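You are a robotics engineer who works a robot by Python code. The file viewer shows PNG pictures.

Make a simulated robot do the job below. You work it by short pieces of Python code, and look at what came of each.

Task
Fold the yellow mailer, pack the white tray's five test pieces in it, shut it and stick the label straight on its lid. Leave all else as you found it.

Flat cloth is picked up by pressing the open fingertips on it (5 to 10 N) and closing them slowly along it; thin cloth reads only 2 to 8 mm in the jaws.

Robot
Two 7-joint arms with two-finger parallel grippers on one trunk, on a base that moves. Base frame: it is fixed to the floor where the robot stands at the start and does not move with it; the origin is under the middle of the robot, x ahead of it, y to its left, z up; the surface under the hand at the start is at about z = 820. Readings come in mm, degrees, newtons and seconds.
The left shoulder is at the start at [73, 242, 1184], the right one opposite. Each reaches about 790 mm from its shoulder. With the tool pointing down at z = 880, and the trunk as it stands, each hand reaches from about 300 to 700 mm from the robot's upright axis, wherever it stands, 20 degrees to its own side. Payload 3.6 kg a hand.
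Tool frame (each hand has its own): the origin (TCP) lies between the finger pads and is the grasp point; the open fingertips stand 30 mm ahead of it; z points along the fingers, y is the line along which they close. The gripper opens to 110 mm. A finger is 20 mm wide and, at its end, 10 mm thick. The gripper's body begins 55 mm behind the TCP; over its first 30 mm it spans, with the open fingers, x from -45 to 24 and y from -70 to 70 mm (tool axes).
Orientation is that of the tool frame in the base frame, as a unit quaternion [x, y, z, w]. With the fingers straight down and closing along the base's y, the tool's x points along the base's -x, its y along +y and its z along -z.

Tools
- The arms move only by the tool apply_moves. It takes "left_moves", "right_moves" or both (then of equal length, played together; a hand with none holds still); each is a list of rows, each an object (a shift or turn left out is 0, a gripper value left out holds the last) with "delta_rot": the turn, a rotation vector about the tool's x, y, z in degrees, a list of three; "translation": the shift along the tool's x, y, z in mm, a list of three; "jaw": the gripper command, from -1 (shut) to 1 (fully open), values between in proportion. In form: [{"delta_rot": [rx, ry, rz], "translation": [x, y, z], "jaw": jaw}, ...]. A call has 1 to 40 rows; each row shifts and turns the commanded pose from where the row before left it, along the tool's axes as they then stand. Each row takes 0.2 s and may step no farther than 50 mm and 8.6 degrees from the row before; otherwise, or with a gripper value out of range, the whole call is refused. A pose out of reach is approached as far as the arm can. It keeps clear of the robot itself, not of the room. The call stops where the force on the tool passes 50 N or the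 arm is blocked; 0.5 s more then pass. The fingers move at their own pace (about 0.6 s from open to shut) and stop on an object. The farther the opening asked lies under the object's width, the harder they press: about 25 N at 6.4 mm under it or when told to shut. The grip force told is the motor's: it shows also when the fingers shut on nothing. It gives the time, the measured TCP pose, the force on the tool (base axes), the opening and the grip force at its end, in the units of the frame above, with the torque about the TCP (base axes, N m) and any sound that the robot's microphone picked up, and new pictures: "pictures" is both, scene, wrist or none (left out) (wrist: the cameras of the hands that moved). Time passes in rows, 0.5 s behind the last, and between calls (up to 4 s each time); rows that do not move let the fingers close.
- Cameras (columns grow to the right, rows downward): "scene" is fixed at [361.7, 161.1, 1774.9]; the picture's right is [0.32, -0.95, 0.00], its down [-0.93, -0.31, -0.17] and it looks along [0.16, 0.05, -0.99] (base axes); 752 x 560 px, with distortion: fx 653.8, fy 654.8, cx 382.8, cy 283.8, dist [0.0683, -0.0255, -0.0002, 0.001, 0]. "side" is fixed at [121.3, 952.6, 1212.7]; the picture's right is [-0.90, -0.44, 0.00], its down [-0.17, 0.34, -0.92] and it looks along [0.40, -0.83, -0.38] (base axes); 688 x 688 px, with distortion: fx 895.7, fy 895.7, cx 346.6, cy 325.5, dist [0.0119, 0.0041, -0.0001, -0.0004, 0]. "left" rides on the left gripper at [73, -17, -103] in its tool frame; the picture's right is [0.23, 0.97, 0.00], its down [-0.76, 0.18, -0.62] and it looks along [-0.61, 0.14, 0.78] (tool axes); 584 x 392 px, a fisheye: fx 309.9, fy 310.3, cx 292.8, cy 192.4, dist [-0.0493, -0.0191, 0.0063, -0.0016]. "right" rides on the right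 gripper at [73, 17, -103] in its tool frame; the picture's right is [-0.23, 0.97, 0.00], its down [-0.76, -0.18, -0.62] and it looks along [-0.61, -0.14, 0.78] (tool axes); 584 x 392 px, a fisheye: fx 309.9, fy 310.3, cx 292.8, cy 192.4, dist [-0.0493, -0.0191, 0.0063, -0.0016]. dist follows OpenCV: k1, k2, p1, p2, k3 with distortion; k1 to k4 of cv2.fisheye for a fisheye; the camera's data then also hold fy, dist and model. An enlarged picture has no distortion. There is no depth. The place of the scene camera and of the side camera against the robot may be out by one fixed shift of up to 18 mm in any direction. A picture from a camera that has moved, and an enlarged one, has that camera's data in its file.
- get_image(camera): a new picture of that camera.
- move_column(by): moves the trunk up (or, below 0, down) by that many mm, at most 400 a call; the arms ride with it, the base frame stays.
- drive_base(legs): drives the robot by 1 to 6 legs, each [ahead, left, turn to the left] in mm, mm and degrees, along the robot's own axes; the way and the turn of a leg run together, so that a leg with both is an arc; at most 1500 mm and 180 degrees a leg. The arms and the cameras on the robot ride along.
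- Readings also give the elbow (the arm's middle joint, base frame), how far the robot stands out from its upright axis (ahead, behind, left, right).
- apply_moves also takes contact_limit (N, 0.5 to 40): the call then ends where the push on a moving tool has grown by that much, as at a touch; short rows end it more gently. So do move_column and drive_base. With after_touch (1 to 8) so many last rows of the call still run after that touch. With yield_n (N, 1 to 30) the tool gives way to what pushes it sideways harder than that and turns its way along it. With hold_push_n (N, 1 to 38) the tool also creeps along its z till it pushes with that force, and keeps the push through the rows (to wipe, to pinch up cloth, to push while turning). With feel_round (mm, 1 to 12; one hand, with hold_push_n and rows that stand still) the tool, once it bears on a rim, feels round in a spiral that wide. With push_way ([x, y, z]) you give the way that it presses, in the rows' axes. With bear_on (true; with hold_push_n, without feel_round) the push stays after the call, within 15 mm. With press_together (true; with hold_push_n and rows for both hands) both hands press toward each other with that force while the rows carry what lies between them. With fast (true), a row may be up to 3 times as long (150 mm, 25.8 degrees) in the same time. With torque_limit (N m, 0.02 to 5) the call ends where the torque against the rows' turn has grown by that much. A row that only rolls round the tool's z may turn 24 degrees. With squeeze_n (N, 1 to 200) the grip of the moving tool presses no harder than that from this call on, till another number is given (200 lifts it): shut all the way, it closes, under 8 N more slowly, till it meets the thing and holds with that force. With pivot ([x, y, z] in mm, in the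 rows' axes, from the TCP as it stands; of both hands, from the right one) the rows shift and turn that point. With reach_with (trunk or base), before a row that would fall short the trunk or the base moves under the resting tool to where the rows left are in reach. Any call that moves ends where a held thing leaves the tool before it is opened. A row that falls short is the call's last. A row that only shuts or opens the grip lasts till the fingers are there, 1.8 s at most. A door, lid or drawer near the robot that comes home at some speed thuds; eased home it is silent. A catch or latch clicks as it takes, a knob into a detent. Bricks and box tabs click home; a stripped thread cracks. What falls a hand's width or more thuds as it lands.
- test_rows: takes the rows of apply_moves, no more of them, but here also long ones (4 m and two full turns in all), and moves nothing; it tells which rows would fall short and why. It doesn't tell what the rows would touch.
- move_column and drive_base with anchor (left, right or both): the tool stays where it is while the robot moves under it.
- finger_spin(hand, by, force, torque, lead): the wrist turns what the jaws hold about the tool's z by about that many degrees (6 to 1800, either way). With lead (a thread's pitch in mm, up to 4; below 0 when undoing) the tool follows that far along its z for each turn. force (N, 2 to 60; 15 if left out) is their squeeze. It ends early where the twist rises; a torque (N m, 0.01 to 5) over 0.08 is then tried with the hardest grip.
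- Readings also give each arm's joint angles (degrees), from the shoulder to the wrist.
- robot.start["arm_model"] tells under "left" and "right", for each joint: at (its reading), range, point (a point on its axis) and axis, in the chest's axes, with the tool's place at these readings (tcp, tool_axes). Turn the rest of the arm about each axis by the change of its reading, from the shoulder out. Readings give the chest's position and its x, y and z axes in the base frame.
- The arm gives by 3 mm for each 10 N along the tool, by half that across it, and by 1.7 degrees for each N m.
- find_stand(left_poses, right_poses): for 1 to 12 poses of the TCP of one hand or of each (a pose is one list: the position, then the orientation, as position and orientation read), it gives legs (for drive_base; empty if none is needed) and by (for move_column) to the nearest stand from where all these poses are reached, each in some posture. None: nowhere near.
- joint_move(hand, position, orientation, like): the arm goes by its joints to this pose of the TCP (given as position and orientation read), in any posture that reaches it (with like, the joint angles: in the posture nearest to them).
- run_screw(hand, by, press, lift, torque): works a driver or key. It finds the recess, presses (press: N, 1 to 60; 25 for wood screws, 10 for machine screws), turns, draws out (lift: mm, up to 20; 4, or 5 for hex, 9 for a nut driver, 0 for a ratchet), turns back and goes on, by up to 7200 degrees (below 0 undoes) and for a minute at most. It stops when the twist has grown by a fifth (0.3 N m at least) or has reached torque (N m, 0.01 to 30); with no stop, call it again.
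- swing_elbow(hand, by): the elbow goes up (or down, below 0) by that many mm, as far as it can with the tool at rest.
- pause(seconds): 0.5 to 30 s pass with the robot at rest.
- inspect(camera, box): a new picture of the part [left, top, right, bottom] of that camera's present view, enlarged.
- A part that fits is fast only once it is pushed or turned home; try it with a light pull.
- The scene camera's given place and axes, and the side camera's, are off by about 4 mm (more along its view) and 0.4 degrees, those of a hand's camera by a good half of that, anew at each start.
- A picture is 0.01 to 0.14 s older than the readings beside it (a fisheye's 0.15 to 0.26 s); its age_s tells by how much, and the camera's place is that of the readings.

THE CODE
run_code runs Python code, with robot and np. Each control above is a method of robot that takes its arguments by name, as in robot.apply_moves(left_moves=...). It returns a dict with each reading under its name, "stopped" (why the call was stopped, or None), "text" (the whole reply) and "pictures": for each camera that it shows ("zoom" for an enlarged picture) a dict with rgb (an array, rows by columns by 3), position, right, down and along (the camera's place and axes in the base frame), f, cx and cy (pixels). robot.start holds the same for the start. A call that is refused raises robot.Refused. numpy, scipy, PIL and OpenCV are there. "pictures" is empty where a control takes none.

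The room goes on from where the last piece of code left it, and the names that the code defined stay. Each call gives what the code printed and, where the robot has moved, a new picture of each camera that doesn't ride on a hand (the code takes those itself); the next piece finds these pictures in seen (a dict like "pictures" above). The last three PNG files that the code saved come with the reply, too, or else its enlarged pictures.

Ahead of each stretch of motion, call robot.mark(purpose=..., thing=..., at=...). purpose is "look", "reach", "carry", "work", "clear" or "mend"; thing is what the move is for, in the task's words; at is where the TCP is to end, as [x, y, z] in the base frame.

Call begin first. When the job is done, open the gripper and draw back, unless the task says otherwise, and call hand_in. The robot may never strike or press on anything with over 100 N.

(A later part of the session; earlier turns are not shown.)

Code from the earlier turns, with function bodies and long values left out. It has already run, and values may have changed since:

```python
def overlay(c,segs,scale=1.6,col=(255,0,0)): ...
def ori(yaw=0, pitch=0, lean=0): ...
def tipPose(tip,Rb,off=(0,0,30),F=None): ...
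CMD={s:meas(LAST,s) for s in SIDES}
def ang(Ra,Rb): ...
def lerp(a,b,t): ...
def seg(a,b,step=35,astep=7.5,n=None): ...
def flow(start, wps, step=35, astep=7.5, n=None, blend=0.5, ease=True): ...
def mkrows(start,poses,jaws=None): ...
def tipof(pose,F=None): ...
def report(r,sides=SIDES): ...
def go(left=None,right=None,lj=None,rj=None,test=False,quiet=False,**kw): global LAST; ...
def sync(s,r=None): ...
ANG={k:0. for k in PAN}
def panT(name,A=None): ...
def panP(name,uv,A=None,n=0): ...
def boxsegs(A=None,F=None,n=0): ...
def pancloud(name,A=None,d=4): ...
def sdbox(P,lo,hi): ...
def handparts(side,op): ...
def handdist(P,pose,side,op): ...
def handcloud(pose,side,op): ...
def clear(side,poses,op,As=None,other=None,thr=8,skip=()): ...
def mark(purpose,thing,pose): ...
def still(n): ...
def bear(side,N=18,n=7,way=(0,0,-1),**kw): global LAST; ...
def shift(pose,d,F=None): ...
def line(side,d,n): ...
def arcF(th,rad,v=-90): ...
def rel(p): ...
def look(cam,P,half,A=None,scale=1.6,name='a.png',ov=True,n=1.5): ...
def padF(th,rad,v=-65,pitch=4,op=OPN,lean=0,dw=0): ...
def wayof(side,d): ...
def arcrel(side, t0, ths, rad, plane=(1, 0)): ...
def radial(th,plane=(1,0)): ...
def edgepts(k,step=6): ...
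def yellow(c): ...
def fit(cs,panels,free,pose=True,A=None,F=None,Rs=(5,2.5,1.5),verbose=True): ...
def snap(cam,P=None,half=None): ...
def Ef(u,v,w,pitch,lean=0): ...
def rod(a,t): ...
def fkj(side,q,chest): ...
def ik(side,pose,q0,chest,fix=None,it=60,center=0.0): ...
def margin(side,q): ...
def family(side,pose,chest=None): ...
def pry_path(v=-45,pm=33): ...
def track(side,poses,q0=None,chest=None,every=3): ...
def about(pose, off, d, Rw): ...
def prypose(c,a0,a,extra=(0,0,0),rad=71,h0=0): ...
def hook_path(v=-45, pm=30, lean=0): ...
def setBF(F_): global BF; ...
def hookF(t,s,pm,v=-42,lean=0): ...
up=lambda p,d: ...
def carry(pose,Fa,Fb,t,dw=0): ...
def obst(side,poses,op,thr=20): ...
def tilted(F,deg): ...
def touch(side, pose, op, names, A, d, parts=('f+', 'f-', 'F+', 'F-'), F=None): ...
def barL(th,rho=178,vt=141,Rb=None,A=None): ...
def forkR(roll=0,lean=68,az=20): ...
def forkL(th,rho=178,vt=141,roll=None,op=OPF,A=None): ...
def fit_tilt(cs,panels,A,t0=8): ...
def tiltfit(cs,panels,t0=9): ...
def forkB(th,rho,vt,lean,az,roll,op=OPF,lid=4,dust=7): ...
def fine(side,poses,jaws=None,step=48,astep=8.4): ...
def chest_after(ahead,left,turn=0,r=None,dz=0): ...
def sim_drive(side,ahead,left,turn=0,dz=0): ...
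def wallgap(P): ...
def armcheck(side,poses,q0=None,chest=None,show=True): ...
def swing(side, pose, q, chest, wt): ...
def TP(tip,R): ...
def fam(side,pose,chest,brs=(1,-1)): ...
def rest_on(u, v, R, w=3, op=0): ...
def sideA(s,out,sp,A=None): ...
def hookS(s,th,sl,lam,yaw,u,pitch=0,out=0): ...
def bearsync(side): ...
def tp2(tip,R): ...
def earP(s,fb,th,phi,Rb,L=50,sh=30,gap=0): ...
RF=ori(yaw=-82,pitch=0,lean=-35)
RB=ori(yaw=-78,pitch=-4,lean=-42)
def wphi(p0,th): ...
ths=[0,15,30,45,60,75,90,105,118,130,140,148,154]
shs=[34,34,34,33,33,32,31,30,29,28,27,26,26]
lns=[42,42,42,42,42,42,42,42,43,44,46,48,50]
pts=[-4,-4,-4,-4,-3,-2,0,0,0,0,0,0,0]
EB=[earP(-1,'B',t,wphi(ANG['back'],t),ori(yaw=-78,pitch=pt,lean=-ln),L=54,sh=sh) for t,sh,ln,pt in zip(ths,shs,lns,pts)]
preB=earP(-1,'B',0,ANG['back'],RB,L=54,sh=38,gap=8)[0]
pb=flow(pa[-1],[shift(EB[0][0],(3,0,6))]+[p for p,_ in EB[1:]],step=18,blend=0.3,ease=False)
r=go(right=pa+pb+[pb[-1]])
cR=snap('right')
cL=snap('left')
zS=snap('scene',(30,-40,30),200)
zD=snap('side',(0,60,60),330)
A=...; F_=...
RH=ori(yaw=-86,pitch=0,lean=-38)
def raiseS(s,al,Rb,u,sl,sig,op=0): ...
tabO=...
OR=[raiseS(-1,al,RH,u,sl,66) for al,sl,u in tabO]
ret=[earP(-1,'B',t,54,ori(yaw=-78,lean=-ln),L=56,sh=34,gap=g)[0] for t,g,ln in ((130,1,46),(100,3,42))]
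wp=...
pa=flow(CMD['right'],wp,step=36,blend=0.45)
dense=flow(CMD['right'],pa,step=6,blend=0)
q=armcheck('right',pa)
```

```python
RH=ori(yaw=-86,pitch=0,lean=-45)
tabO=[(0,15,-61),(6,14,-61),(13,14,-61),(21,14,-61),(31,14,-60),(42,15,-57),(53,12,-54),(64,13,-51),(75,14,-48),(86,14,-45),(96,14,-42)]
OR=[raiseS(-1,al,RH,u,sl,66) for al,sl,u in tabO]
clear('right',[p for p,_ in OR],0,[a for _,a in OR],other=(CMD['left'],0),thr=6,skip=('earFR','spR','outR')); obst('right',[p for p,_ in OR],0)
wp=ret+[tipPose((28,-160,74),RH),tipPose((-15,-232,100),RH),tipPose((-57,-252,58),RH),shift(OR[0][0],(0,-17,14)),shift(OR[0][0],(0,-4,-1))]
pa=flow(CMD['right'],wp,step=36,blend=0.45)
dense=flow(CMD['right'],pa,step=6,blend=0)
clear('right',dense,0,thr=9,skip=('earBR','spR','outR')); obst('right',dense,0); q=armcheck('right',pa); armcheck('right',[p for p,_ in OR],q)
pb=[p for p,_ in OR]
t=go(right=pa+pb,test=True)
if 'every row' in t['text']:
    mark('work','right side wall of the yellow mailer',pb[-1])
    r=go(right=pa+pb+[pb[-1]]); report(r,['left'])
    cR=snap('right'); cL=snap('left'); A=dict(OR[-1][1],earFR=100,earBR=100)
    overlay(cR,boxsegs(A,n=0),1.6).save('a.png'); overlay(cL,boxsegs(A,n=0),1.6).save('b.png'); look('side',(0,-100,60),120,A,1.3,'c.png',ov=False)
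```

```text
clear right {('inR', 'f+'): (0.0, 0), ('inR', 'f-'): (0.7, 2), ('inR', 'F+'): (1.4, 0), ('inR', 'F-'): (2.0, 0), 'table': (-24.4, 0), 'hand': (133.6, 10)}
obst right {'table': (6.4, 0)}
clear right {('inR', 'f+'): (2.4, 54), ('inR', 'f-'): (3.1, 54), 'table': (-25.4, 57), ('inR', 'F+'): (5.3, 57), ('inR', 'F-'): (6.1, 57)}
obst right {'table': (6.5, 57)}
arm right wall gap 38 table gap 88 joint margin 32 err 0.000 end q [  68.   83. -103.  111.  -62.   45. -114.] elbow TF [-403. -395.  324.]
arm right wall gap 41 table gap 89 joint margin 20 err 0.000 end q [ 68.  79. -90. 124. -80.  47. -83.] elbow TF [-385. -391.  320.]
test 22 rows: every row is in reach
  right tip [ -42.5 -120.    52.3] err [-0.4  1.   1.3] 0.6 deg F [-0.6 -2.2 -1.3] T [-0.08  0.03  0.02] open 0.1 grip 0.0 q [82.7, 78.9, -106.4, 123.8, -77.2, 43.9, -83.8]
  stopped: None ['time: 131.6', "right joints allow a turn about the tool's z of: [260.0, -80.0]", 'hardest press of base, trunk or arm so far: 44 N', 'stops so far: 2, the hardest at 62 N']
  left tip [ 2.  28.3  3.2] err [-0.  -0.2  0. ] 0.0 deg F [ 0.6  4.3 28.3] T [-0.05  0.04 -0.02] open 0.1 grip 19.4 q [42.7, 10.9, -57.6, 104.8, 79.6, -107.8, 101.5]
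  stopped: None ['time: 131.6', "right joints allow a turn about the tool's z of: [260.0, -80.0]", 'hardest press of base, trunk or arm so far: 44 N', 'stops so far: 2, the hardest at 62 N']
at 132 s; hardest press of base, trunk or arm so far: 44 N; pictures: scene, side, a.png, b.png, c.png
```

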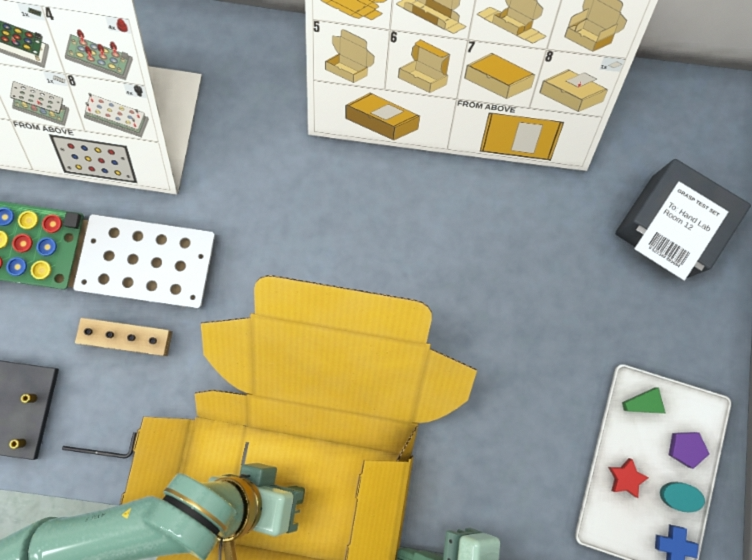

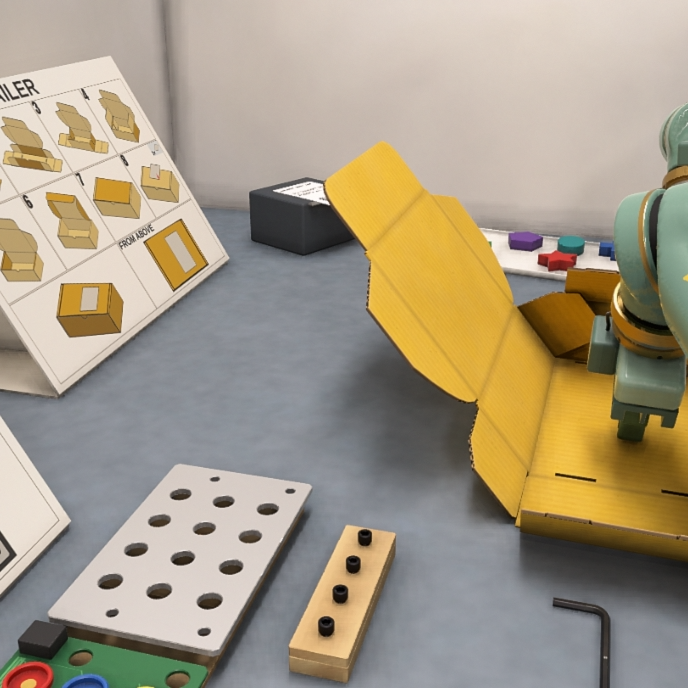

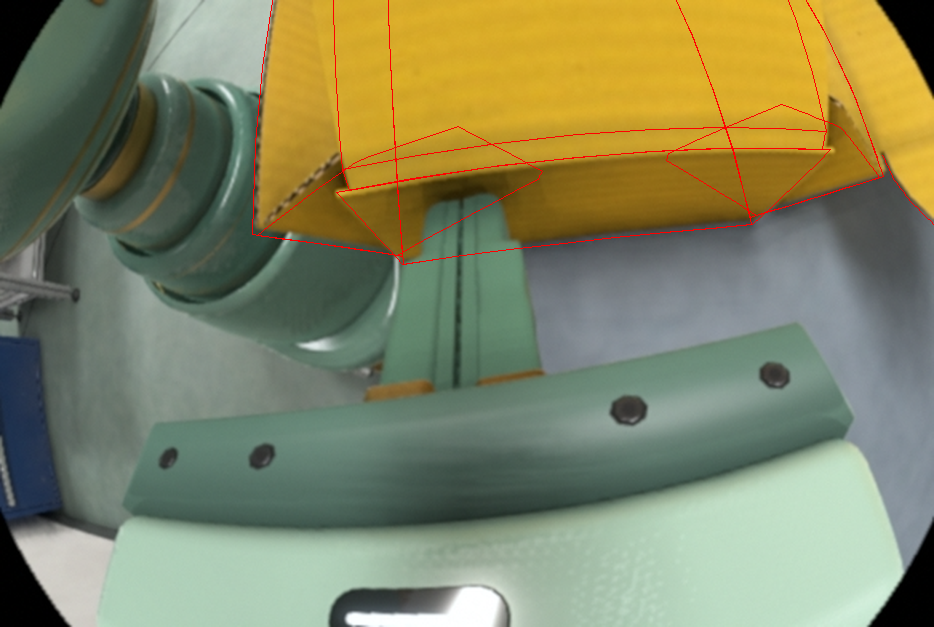

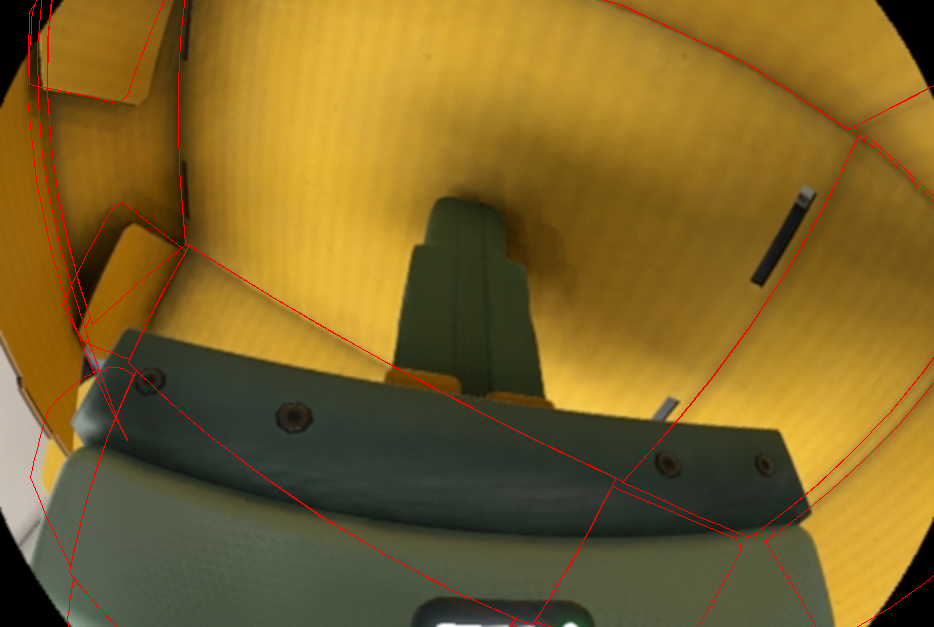

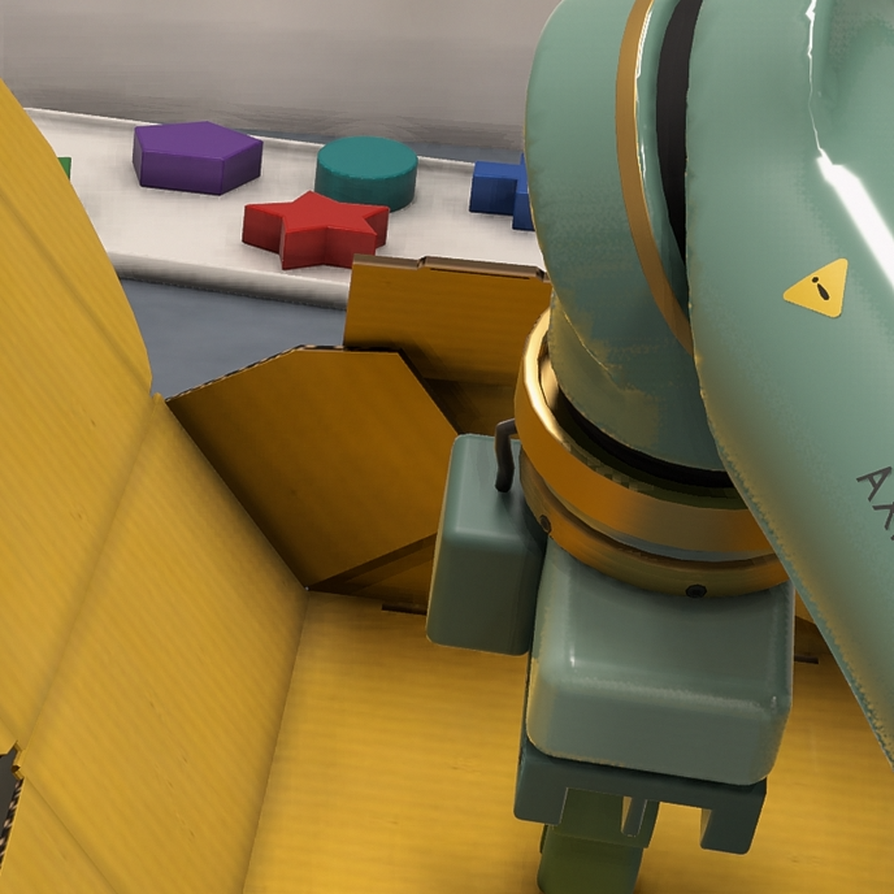

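```python
zS=snap('scene',(30,-20,30),220); zD=snap('side',(0,60,60),330)
A=dict(OR[-1][1],earFR=103,earBR=112,back=48)
F_,A=fit([zS,zD,cR],['inL','tuck','dustR','dustL','earBL','earBR','front'],['back','lid','front','earBR','inL'],A=A,Rs=(7,4,2.5,1.5))
overlay(zS,boxsegs(A,F_,n=0),1.5).save('a.png'); overlay(zD,boxsegs(A,F_,n=0),1.4).save('b.png')
```

```text
fit n {'inL': 20, 'tuck': 97, 'dustR': 64, 'dustL': 60, 'earBL': 37, 'earBR': 20, 'front': 7} med 0.22 d [ 0.25  0.42 -0.02] {'back': np.float64(49.6), 'lid': np.float64(0.6), 'front': np.float64(61.8), 'earBR': np.float64(111.5), 'inL': np.float64(27.3)} yaw 8.60
at 132 s; hardest press of base, trunk or arm so far: 44 N; pictures: a.png, b.png
```

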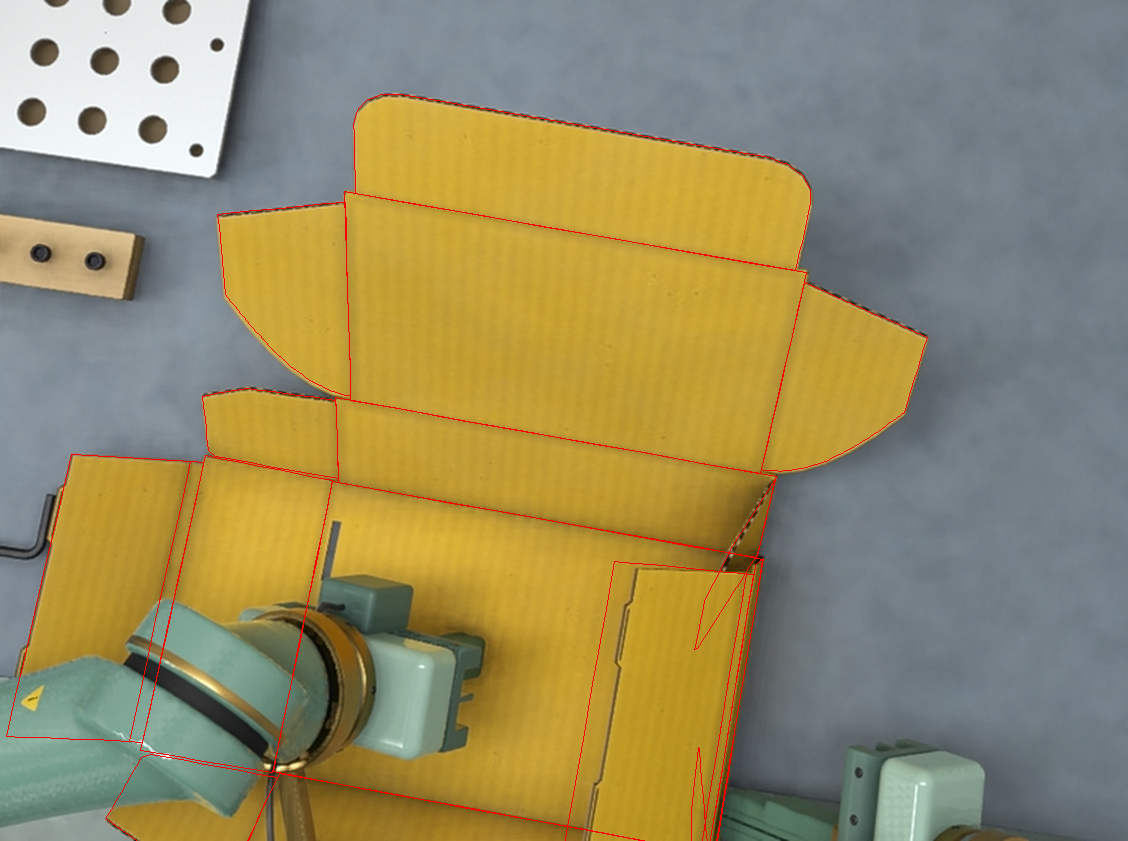

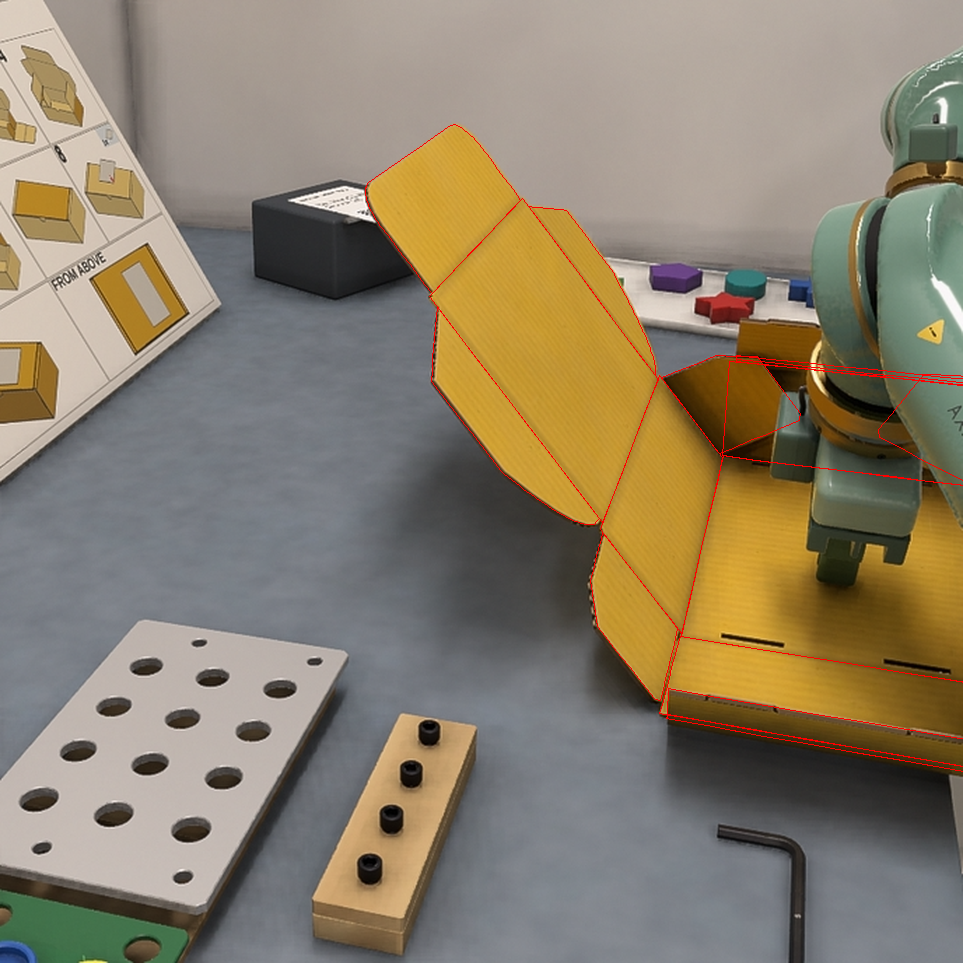

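```python
setBF(F_); ANG.update(back=50,lid=0.6,front=61.5,earFR=81,earBR=83,inL=27.3,outR=45,spR=24,inR=29)
hpR=rest_on(2,-12,ori(yaw=-88,lean=-20))
ease=[raiseS(-1,al,RH,u,sl,55)[0] for al,sl,u in ((78,14,-42),(58,13,-42),(42,9,-42))]
R30=ori(yaw=-87,lean=-33)
wr=ease+[tipPose((-35,-205,75),RH),tipPose((-22,-190,162),R30),tipPose((-8,-100,160),ori(yaw=-88,lean=-24)),shift(hpR,(0,-10,60)),shift(hpR,(0,0,4))]
pr=flow(CMD['right'],wr,step=38,blend=0.45)
LF=ori(yaw=-5,pitch=0,lean=35); LB=ori(yaw=-5,pitch=-4,lean=42)
ths=[0,15,30,45,60,75,90,105,118,130,140,148,154]
EF=[earP(1,'F',t,wphi(ANG['front'],t)+3,LF,L=54,sh=sh) for t,sh in zip(ths,shs)]
preF=earP(1,'F',0,ANG['front'],LF,L=54,sh=36,gap=9)[0]
m=bearsync('left'); l0=shift(m,(0,2,14))
wl=[shift(l0,(-5,25,45)),tipPose((-75,150,92),LF),shift(preF,(-8,8,55)),preF]
pl=[CMD['left']]*3+[l0]+flow(l0,wl,step=40,n=len(pr)-4)
print(len(pl),len(pr)); print([tipof(p).round(0) for p in pr]); print([tipof(p).round(0) for p in pl])
clear('right',flow(pr[3],pr[4:],step=6,blend=0),0,thr=12); clear('right',pr,0,thr=-50,other=(pl,0)); clear('left',flow(pl[3],pl[4:],step=6,blend=0),0,thr=12)
armcheck('right',pr); q=armcheck('left',pl); q=armcheck('left',[p for p,_ in EF],q)
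clear('left',[p for p,_ in EF],0,[a for _,a in EF],other=(hpR,0),thr=10,skip=('earFL',))
go(left=pl+[p for p,_ in EF[:1]]+flow(EF[0][0],[p for p,_ in EF[1:]],step=18),right=pr,test=True);
```

```text
box in table frame [-138.6   64.8    0. ] 8.63
13 13
[array([ -42., -140.,   49.]), array([ -42., -176.,   39.]), array([ -36., -198.,   68.]), array([ -31., -200.,  103.]), array([ -25., -192.,  137.]), array([ -19., -167.,  159.]), array([ -13., -132.,  160.]), array([ -8., -98., 149.]), array([ -4., -70., 124.]), array([ -1., -46.,  96.]), array([  1., -25.,  65.]), array([  2., -15.,  29.]), array([  2., -12.,  11.])]
[array([ 2., 26., -6.]), array([ 2., 26., -6.]), array([ 2., 26., -6.]), array([ 2., 30., 17.]), array([ 0., 39., 33.]), array([-8., 59., 60.]), array([-27.,  86.,  72.]), array([-47., 113.,  80.]), array([-69., 140.,  87.]), array([-96., 162.,  85.]), array([-124.,  177.,   71.]), array([-126.,  177.,   36.]), array([-124.,  174.,   19.])]
clear right {('base', 'f+'): (4.4, 53), ('base', 'f-'): (4.2, 53), 'table': (7.0, 53)}
clear right {'hand': (146.8, 0)}
clear left {('earFL', 'f+'): (8.7, 41), ('earFL', 'f-'): (7.8, 42), ('earFL', 'F+'): (10.4, 47), ('earFL', 'F-'): (8.3, 48)}
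arm right wall gap 39 table gap 143 joint margin 14 err 0.000 end q [  80.   45.  -97.  118. -126.   70.  -35.] elbow TF [-231. -289.  283.]
arm left  table gap 76 joint margin -1 err 0.000 end q [ 20.  49. -45. 139.  84. -86.  82.] elbow TF [-396.  616.  152.]
arm left  table gap 101 joint margin 6 err 0.000 end q [ 41.  28. -59. 124.  85. -93.  94.] elbow TF [-293.  520.  129.]
clear left {'hand': (54.4, 11)}
test 25 rows: left hand would fall short: row 11 (row 11: joint 4 at its end (1 is at the shoulder); short by 12.0 mm and 0.0 degrees; another posture of the arm reaches the last pose; with reach_with the robot looks for a place from which the rows are in reach)
at 132 s; hardest press of base, trunk or arm so far: 44 N; pictures: scene, side
```

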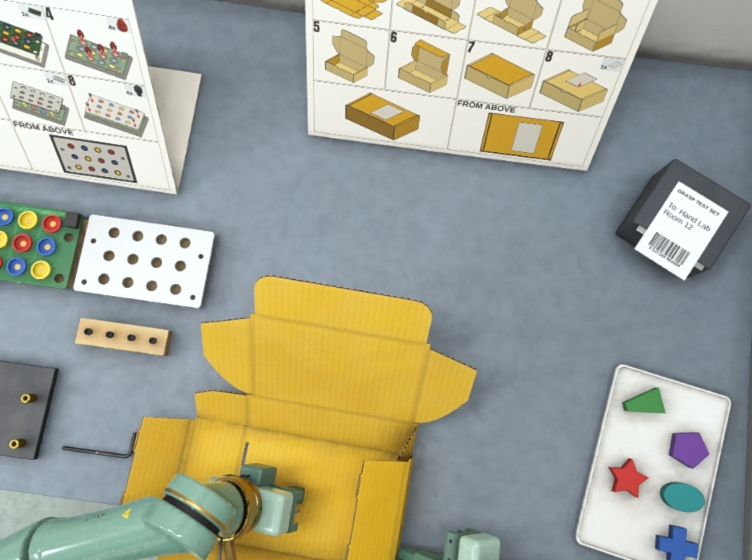

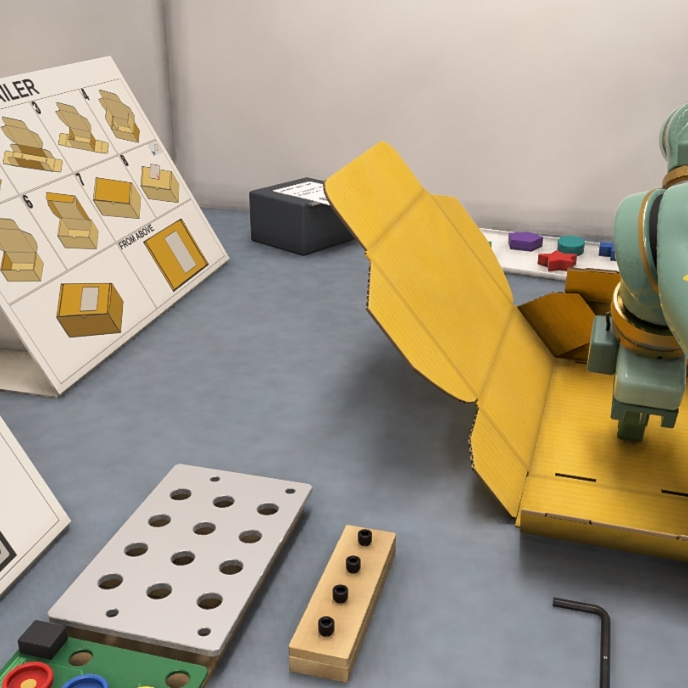

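```python
LF=ori(yaw=-5,pitch=-7,lean=42)
EF=[earP(1,'F',t,wphi(ANG['front'],t)+3,ori(yaw=-5,pitch=-7*max(0,1-t/90),lean=42-7*min(1,t/90)),L=56,sh=sh) for t,sh in zip(ths,shs)]
preF=earP(1,'F',0,ANG['front'],LF,L=57,sh=36,gap=8)[0]
wl=[shift(l0,(-5,25,45)),tipPose((-70,160,84),LF),shift(preF,(-4,22,44)),preF]
pl=[CMD['left']]*3+[l0]+flow(l0,wl,step=40,n=len(pr)-4)
print(len(pl),len(pr)); print([tipof(p).round(0) for p in pl]); print([tipof(p).round(0) for p,_ in EF])
clear('left',flow(pl[3],pl[4:],step=6,blend=0),0,thr=12)
q=armcheck('left',pl); q=armcheck('left',[p for p,_ in EF],q)
clear('left',[p for p,_ in EF],0,[a for _,a in EF],other=(hpR,0),thr=10,skip=('earFL',))
t=go(left=pl+[p for p,_ in EF[:1]]+flow(EF[0][0],[p for p,_ in EF[1:]],step=18),right=pr,test=True)
if 'every row' in t['text']:
    mark('reach','front left ear of the yellow mailer',pl[-1])
    r=go(left=pl,right=pr)
```

```text
13 13
[array([ 2., 26., -6.]), array([ 2., 26., -6.]), array([ 2., 26., -6.]), array([ 2., 30., 17.]), array([ 0., 39., 33.]), array([-7., 61., 60.]), array([-25.,  89.,  69.]), array([-44., 118.,  75.]), array([-64., 147.,  80.]), array([-89., 172.,  76.]), array([-117.,  192.,   65.]), array([-126.,  186.,   34.]), array([-125.,  178.,   18.])]
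[array([-115.,  177.,   22.]), array([-89., 178.,  32.]), array([-72., 174.,  36.]), array([-60., 165.,  39.]), array([-52., 154.,  43.]), array([-46., 140.,  46.]), array([-40., 126.,  48.]), array([-36., 111.,  47.]), array([-37.,  98.,  45.]), array([-40.,  88.,  43.]), array([-46.,  80.,  39.]), array([-51.,  74.,  37.]), array([-55.,  69.,  35.])]
clear left {('earFL', 'f+'): (7.6, 41), ('earFL', 'f-'): (7.5, 42), ('earFL', 'F-'): (7.1, 48), ('inL', 'bulge'): (11.5, 48), 'table': (10.9, 48)}
arm left  table gap 76 joint margin 7 err 0.000 end q [ 16.  49. -38. 132.  99. -85.  68.] elbow TF [-407.  616.  149.]
arm left  table gap 100 joint margin 13 err 0.000 end q [ 40.  27. -58. 123.  85. -95.  94.] elbow TF [-294.  516.  126.]
clear left {'hand': (52.4, 11)}
test 25 rows: every row is in reach
  left tip [-125.   178.5   19.4] err [-0.3  0.1  1.6] 0.8 deg F [ 0.7 -0.1  0.3] T [ 0.01 -0.01 -0.03] open 0.1 grip 19.4 q [9.7, 42.3, -29.4, 133.2, 100.6, -95.9, 70.6]
  right tip [  3.4 -12.7   9.1] err [ 1.5 -0.7 -1.4] 0.2 deg F [-0.3  0.3  0.4] T [-0.01  0.   -0.02] open 0.1 grip 0.1 q [87.2, 44.0, -106.0, 118.9, -122.2, 63.0, -30.2]
  stopped: None ['time: 135.3', "left joints allow a turn about the tool's z of: [250.0, -100.0]", "right joints allow a turn about the tool's z of: [240.0, -160.0]", 'hardest press of base, trunk or arm so far: 44 N', 'stops so far: 2, the hardest at 62 N']
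at 135 s; hardest press of base, trunk or arm so far: 44 N; pictures: scene, side
```

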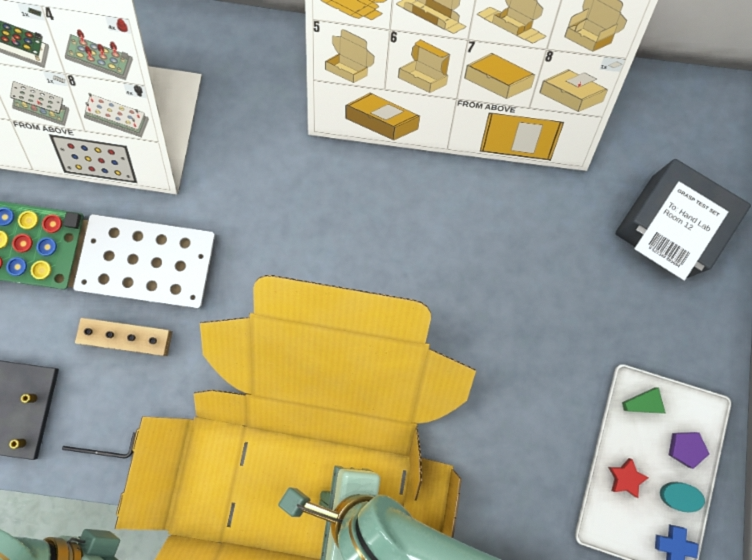

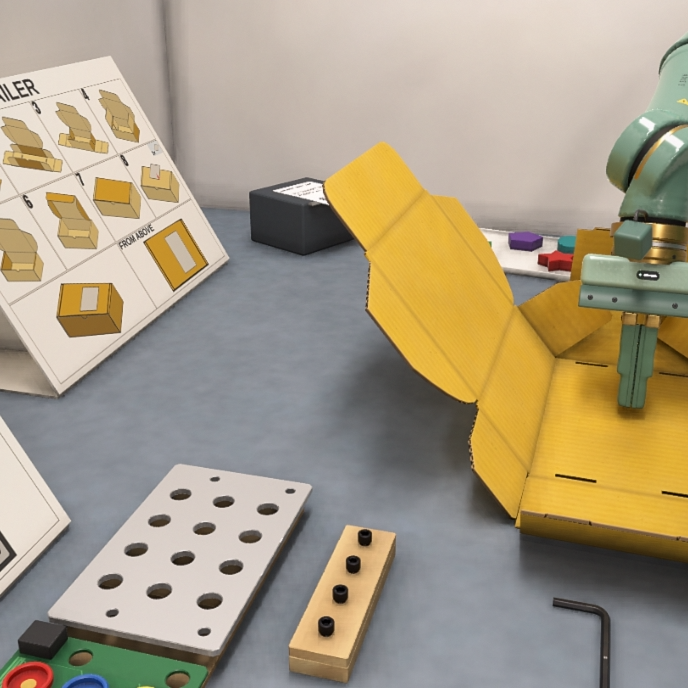

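```python
mark('work','base of the yellow mailer',hpR)
r=bear('right',28,6); sync('left')
cR=snap('right'); cL=snap('left')
A=dict(ANG); zS=snap('scene',(30,0,30),250); zD=snap('side',(0,60,60),330)
F_,A=fit([zS,zD,cL],['inL','inR','outR','tuck','dustR','dustL','earBL','earBR','earFL'],['back','lid','inL','outR','inR','front','earBR'],A=A,Rs=(6,4,2.5,1.5))
overlay(cL,boxsegs(A,F_,n=0),1.6).save('a.png'); overlay(zS,boxsegs(A,F_,n=0),1.5).save('b.png')
```

```text
left tip [-125.9  179.4   18.4] err [-1.2  1.   0.6] 0.7 deg F [-1.1  0.4  0.6] T [0.02 0.02 0.02] open 0.1 grip 19.2 q [9.7, 42.2, -29.4, 133.1, 100.5, -95.8, 70.5]
  right tip [  2.4 -11.2   5.9] err [ 0.3  0.7 -4.7] 0.3 deg F [-1.  -3.2 28.4] T [-0.06  0.03  0.  ] open 0.1 grip 0.0 q [86.4, 43.8, -106.1, 118.2, -122.8, 62.2, -30.3]
  stopped: None ['time: 136.7', "right joints allow a turn about the tool's z of: [240.0, -160.0]", 'hardest press of base, trunk or arm so far: 44 N', 'stops so far: 2, the hardest at 62 N']
fit n {'inL': 33, 'inR': 40, 'outR': 11, 'tuck': 98, 'dustR': 61, 'dustL': 60, 'earBL': 37, 'earBR': 22, 'earFL': 13} med 0.22 d [-0.09  1.94 -0.1 ] {'back': np.float64(49.7), 'lid': np.float64(0.3), 'inL': np.float64(27.3), 'outR': np.float64(44.8), 'inR': np.float64(19.8), 'front': np.float64(61.1), 'earBR': np.float64(79.6)} yaw 8.53
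at 137 s; hardest press of base, trunk or arm so far: 44 N; pictures: scene, side, a.png, b.png
```

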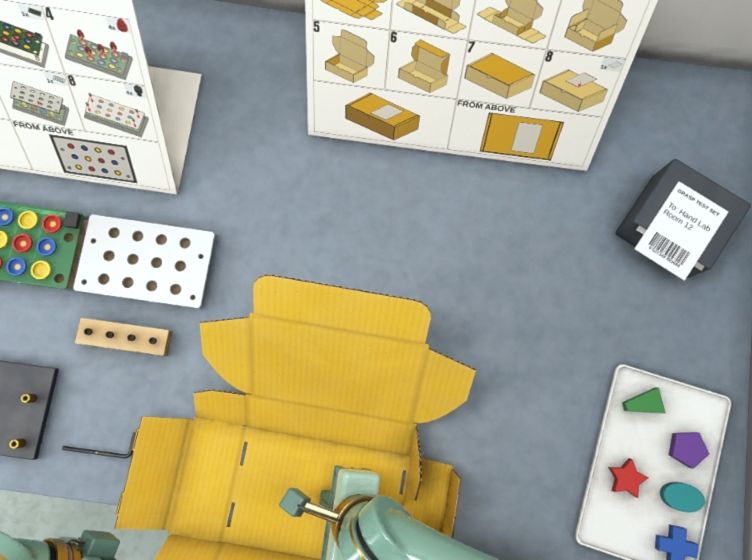

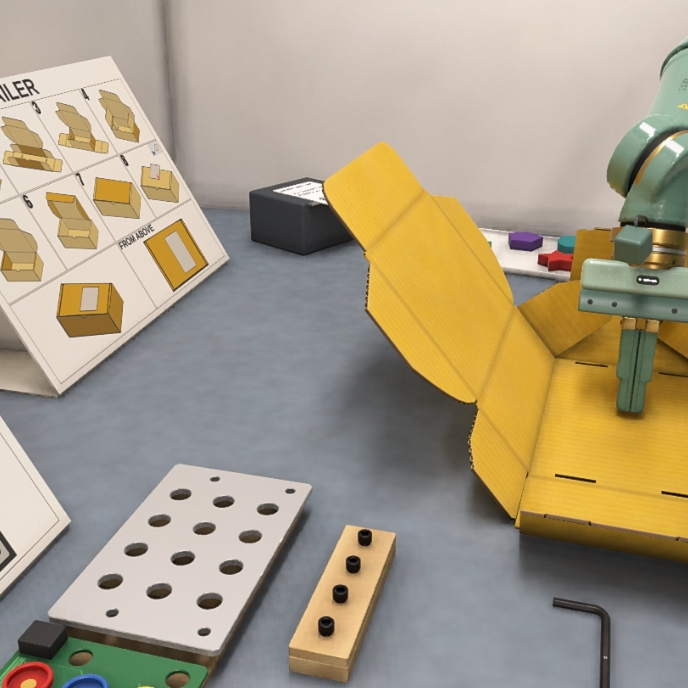

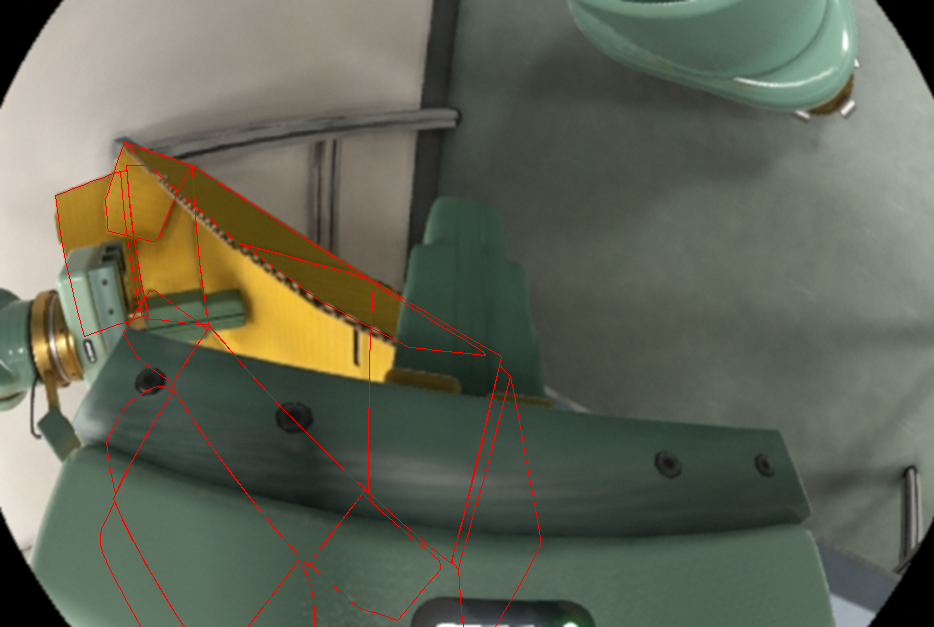

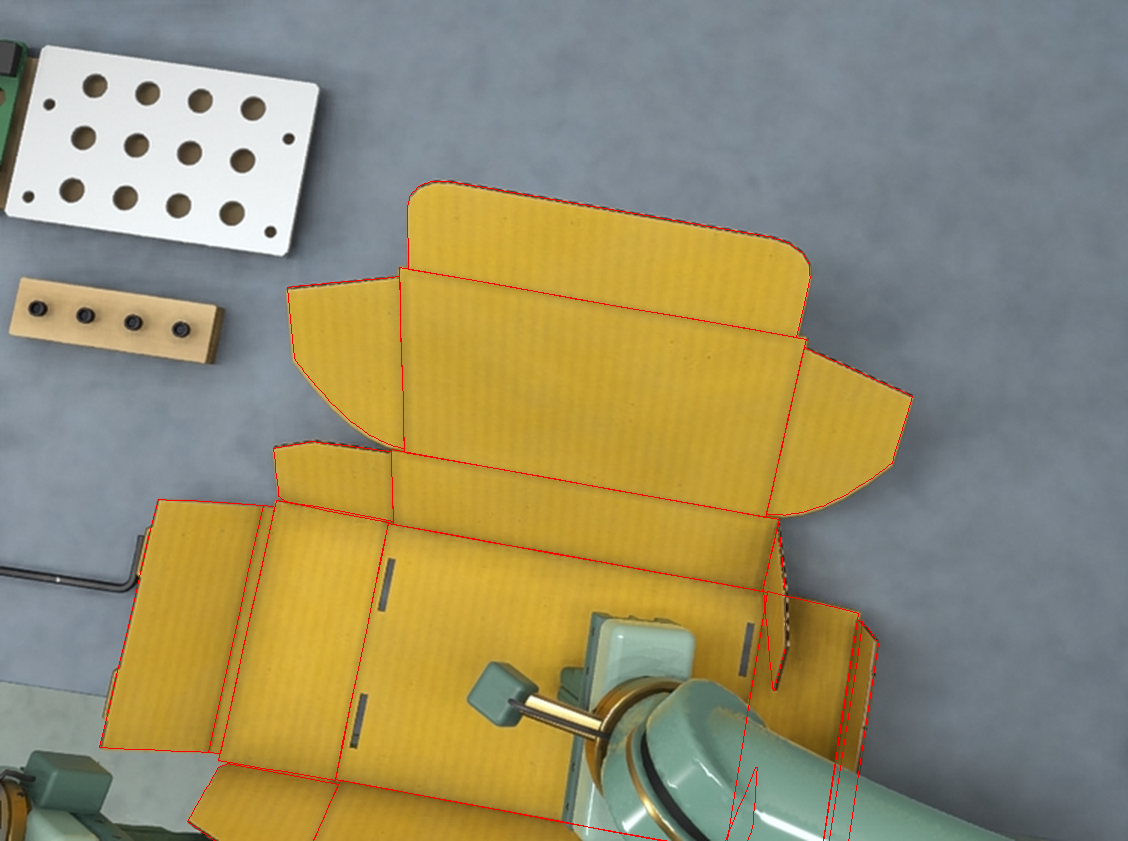

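```python
setBF(F_); ANG.update(back=49.7,lid=0.4,front=61.1,earFR=80,earBR=79.6,inL=27.3,outR=44.8,spR=22,inR=22)
ths=[0,15,30,45,60,75,90,105,118,130,140,150]; shs=[34,34,34,33,33,32,31,30,29,28,27,26]
EF=[earP(1,'F',t,wphi(ANG['front'],t)+3,ori(yaw=-5,pitch=-7*max(0,1-t/90),lean=42-5*min(1,t/90)),L=56,sh=sh) for t,sh in zip(ths,shs)]
p1=flow(CMD['left'],[p for p,_ in EF],step=18,blend=0.3)
clear('left',[p for p,_ in EF],0,[a for _,a in EF],other=(CMD['right'],0),thr=10,skip=('earFL',))
ANG['earFL']=78
lns=[44,44,44,43,42,42,42,42,42,43,44,45]; pts=[-6,-5,-4,-4,-3,-2,0,0,0,0,0,0]; shs=[38,35,34,33,33,32,31,30,29,28,27,26]
LB=ori(yaw=-12,pitch=-6,lean=44)
EB=[earP(1,'B',t,wphi(ANG['back'],t)+2*(t>0),ori(yaw=-12,pitch=pt,lean=ln),L=58 if t<20 else 55,sh=sh) for t,sh,ln,pt in zip(ths,shs,lns,pts)]
clear('left',[p for p,_ in EB],0,[a for _,a in EB],other=(CMD['right'],0),thr=10,skip=('earBL',)); obst('left',[p for p,_ in EB],0)
preB=earP(1,'B',0,ANG['back'],LB,L=60,sh=44,gap=7)[0]
ret=[earP(1,'F',t,62,ori(yaw=-6,lean=38),L=56,sh=36,gap=g)[0] for t,g in ((128,1),(100,3))]
wp=ret+[tipPose((-10,152,62),LB),tipPose((70,186,68),LB),tipPose((134,200,58),LB),shift(preB,(7,6,10)),preB]
p2=flow(p1[-1],wp,step=34,blend=0.45)
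dense=flow(p1[-1],p2,step=6,blend=0)
clear('left',dense,0,thr=9,skip=('earFL',)); obst('left',dense,0)
p3=flow(p2[-1],[shift(EB[0][0],(1,0,2))]+[p for p,_ in EB[1:]],step=18,blend=0.3,ease=False)
print([tipof(p).round(0) for p in p2]); print([tipof(p).round(0) for p in p3]); armcheck('left',p1+p2+p3)
print(len(p1),len(p2),len(p3)); go(left=p1+p2+p3,test=True);
```

```text
box in table frame [-138.6   66.4    0. ] 8.56
clear left {'hand': (55.7, 11)}
clear left {'table': (7.3, 0), 'hand': (57.7, 11)}
obst left {'block': (3.9, 0), 'table': (7.3, 0)}
clear left {('earBL', 'f-'): (6.3, 49), ('earBL', 'F-'): (5.9, 49)}
obst left {'block': (8.1, 49), 'table': (11.6, 49)}
[array([-46.,  84.,  46.]), array([-40., 114.,  54.]), array([-22., 138.,  59.]), array([  3., 157.,  63.]), array([ 32., 170.,  65.]), array([ 63., 182.,  67.]), array([ 94., 191.,  64.]), array([126., 198.,  59.]), array([135., 187.,  32.]), array([128., 180.,  19.])]
[array([113., 178.,  23.]), array([ 98., 177.,  31.]), array([ 84., 170.,  37.]), array([ 71., 161.,  44.]), array([ 61., 149.,  49.]), array([ 54., 134.,  52.]), array([ 50., 117.,  52.]), array([ 50., 100.,  50.]), array([55., 83., 47.]), array([62., 67., 42.])]
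arm left  table gap 88 joint margin 12 err 0.000 end q [ 44.  22. -47.  98.  97. -87.  61.] elbow TF [-268.  489.  134.]
11 10 10
test 31 rows: every row is in reach
at 137 s; hardest press of base, trunk or arm so far: 44 N; pictures: scene, side
```

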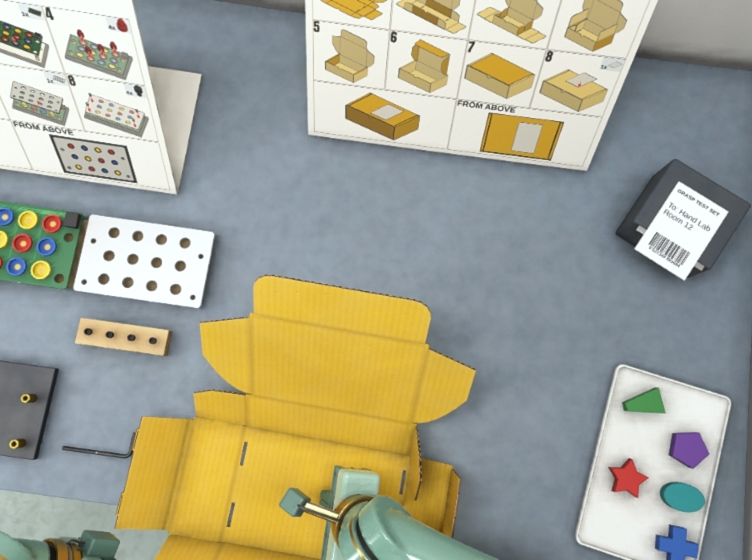

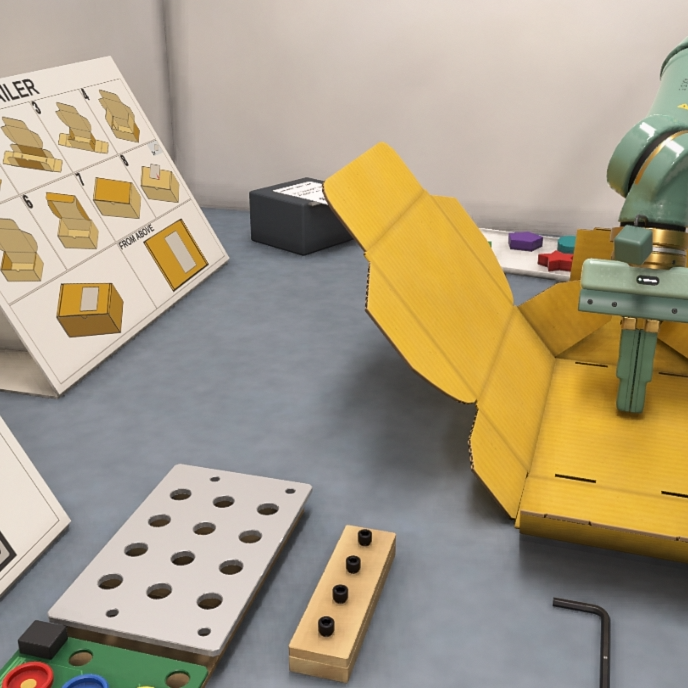

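```python
lns=[39,40,40,40,40,40,41,42,42,43,44,45]; pts=[-3,-3,-3,-3,-3,-2,0,0,0,0,0,0]
LB=ori(yaw=-12,pitch=-3,lean=39)
EB=[earP(1,'B',t,wphi(ANG['back'],t)+2*(t>0),ori(yaw=-12,pitch=pt,lean=ln),L=60 if t<20 else 55,sh=sh) for t,sh,ln,pt in zip(ths,shs,lns,pts)]
preB=earP(1,'B',0,ANG['back'],LB,L=63,sh=44,gap=7)[0]
wp=ret+[tipPose((-10,152,62),LB),tipPose((70,186,68),LB),tipPose((136,202,58),LB),shift(preB,(7,6,10)),preB]
p2=flow(p1[-1],wp,step=34,blend=0.45)
p3=flow(p2[-1],[shift(EB[0][0],(1,0,4))]+[p for p,_ in EB[1:]],step=18,blend=0.3,ease=False)
dense=flow(p1[-1],p2,step=6,blend=0)
clear('left',dense,0,thr=9,skip=('earFL',)); obst('left',dense+p3,0); clear('left',[p for p,_ in EB],0,[a for _,a in EB],thr=10,skip=('earBL',))
print([tipof(p).round(0) for p in p2[-3:]+p3[:3]])
mark('work','left ears of the yellow mailer',p3[-1])
r=go(left=p1+[p1[-1]]+p2+p3+[p3[-1]]); report(r,['right'])
cR=snap('right'); cL=snap('left'); A=dict(EB[-1][1]); zS=snap('scene',(30,40,30),220); zD=snap('side',(0,60,60),330)
F_,A=fit([zS,zD,cL],['inL','inR','tuck','dustR','dustL','earBL','earBR','earFL','front'],['back','lid','front','earFL','earBL','inL'],A=A,Rs=(9,5,2.5,1.5))
overlay(cL,boxsegs(A,F_,n=0),1.6).save('a.png'); overlay(zS,boxsegs(A,F_,n=0),1.5).save('b.png')
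```

```text
clear left {('earBL', 'f-'): (6.2, 49), ('earBL', 'F-'): (6.2, 49)}
obst left {'block': (9.6, 49), 'table': (12.4, 49)}
clear left {'table': (7.5, 0)}
[array([127., 200.,  59.]), array([136., 191.,  32.]), array([129., 184.,  20.]), array([114., 180.,  24.]), array([ 98., 180.,  31.]), array([ 84., 171.,  37.])]
  left tip [61.3 68.8 42.2] err [-0.2  1.5  0.3] 0.4 deg F [-0.4 -0.6  1.1] T [-0.05  0.01 -0.01] open 0.1 grip 20.1 q [38.0, 15.2, -36.8, 98.5, 94.9, -98.0, 61.7]
  stopped: None ['time: 144.2', "left joints allow a turn about the tool's z of: [230.0, -110.0]", 'hardest press of base, trunk or arm so far: 44 N', 'stops so far: 2, the hardest at 62 N']
  right tip [  2.5 -12.7   5.9] err [0. 0. 0.] 0.0 deg F [-0.5 -1.9 27.8] T [-0.06  0.03 -0.06] open 0.1 grip 0.0 q [86.3, 43.8, -106.1, 118.2, -122.8, 62.2, -30.4]
  stopped: None ['time: 144.2', "left joints allow a turn about the tool's z of: [230.0, -110.0]", 'hardest press of base, trunk or arm so far: 44 N', 'stops so far: 2, the hardest at 62 N']
fit n {'inL': 28, 'inR': 16, 'tuck': 97, 'dustR': 72, 'dustL': 60, 'earBL': 14, 'earBR': 18, 'earFL': 3, 'front': 0} med 0.18 d [-0.42  0.53 -0.06] {'back': np.float64(52.4), 'lid': np.float64(0.2), 'front': np.float64(73.2), 'earFL': np.float64(67.4), 'earBL': np.float64(152.2), 'inL': np.float64(27.6)} yaw 8.50
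at 144 s; hardest press of base, trunk or arm so far: 44 N; pictures: scene, side, a.png, b.png
```

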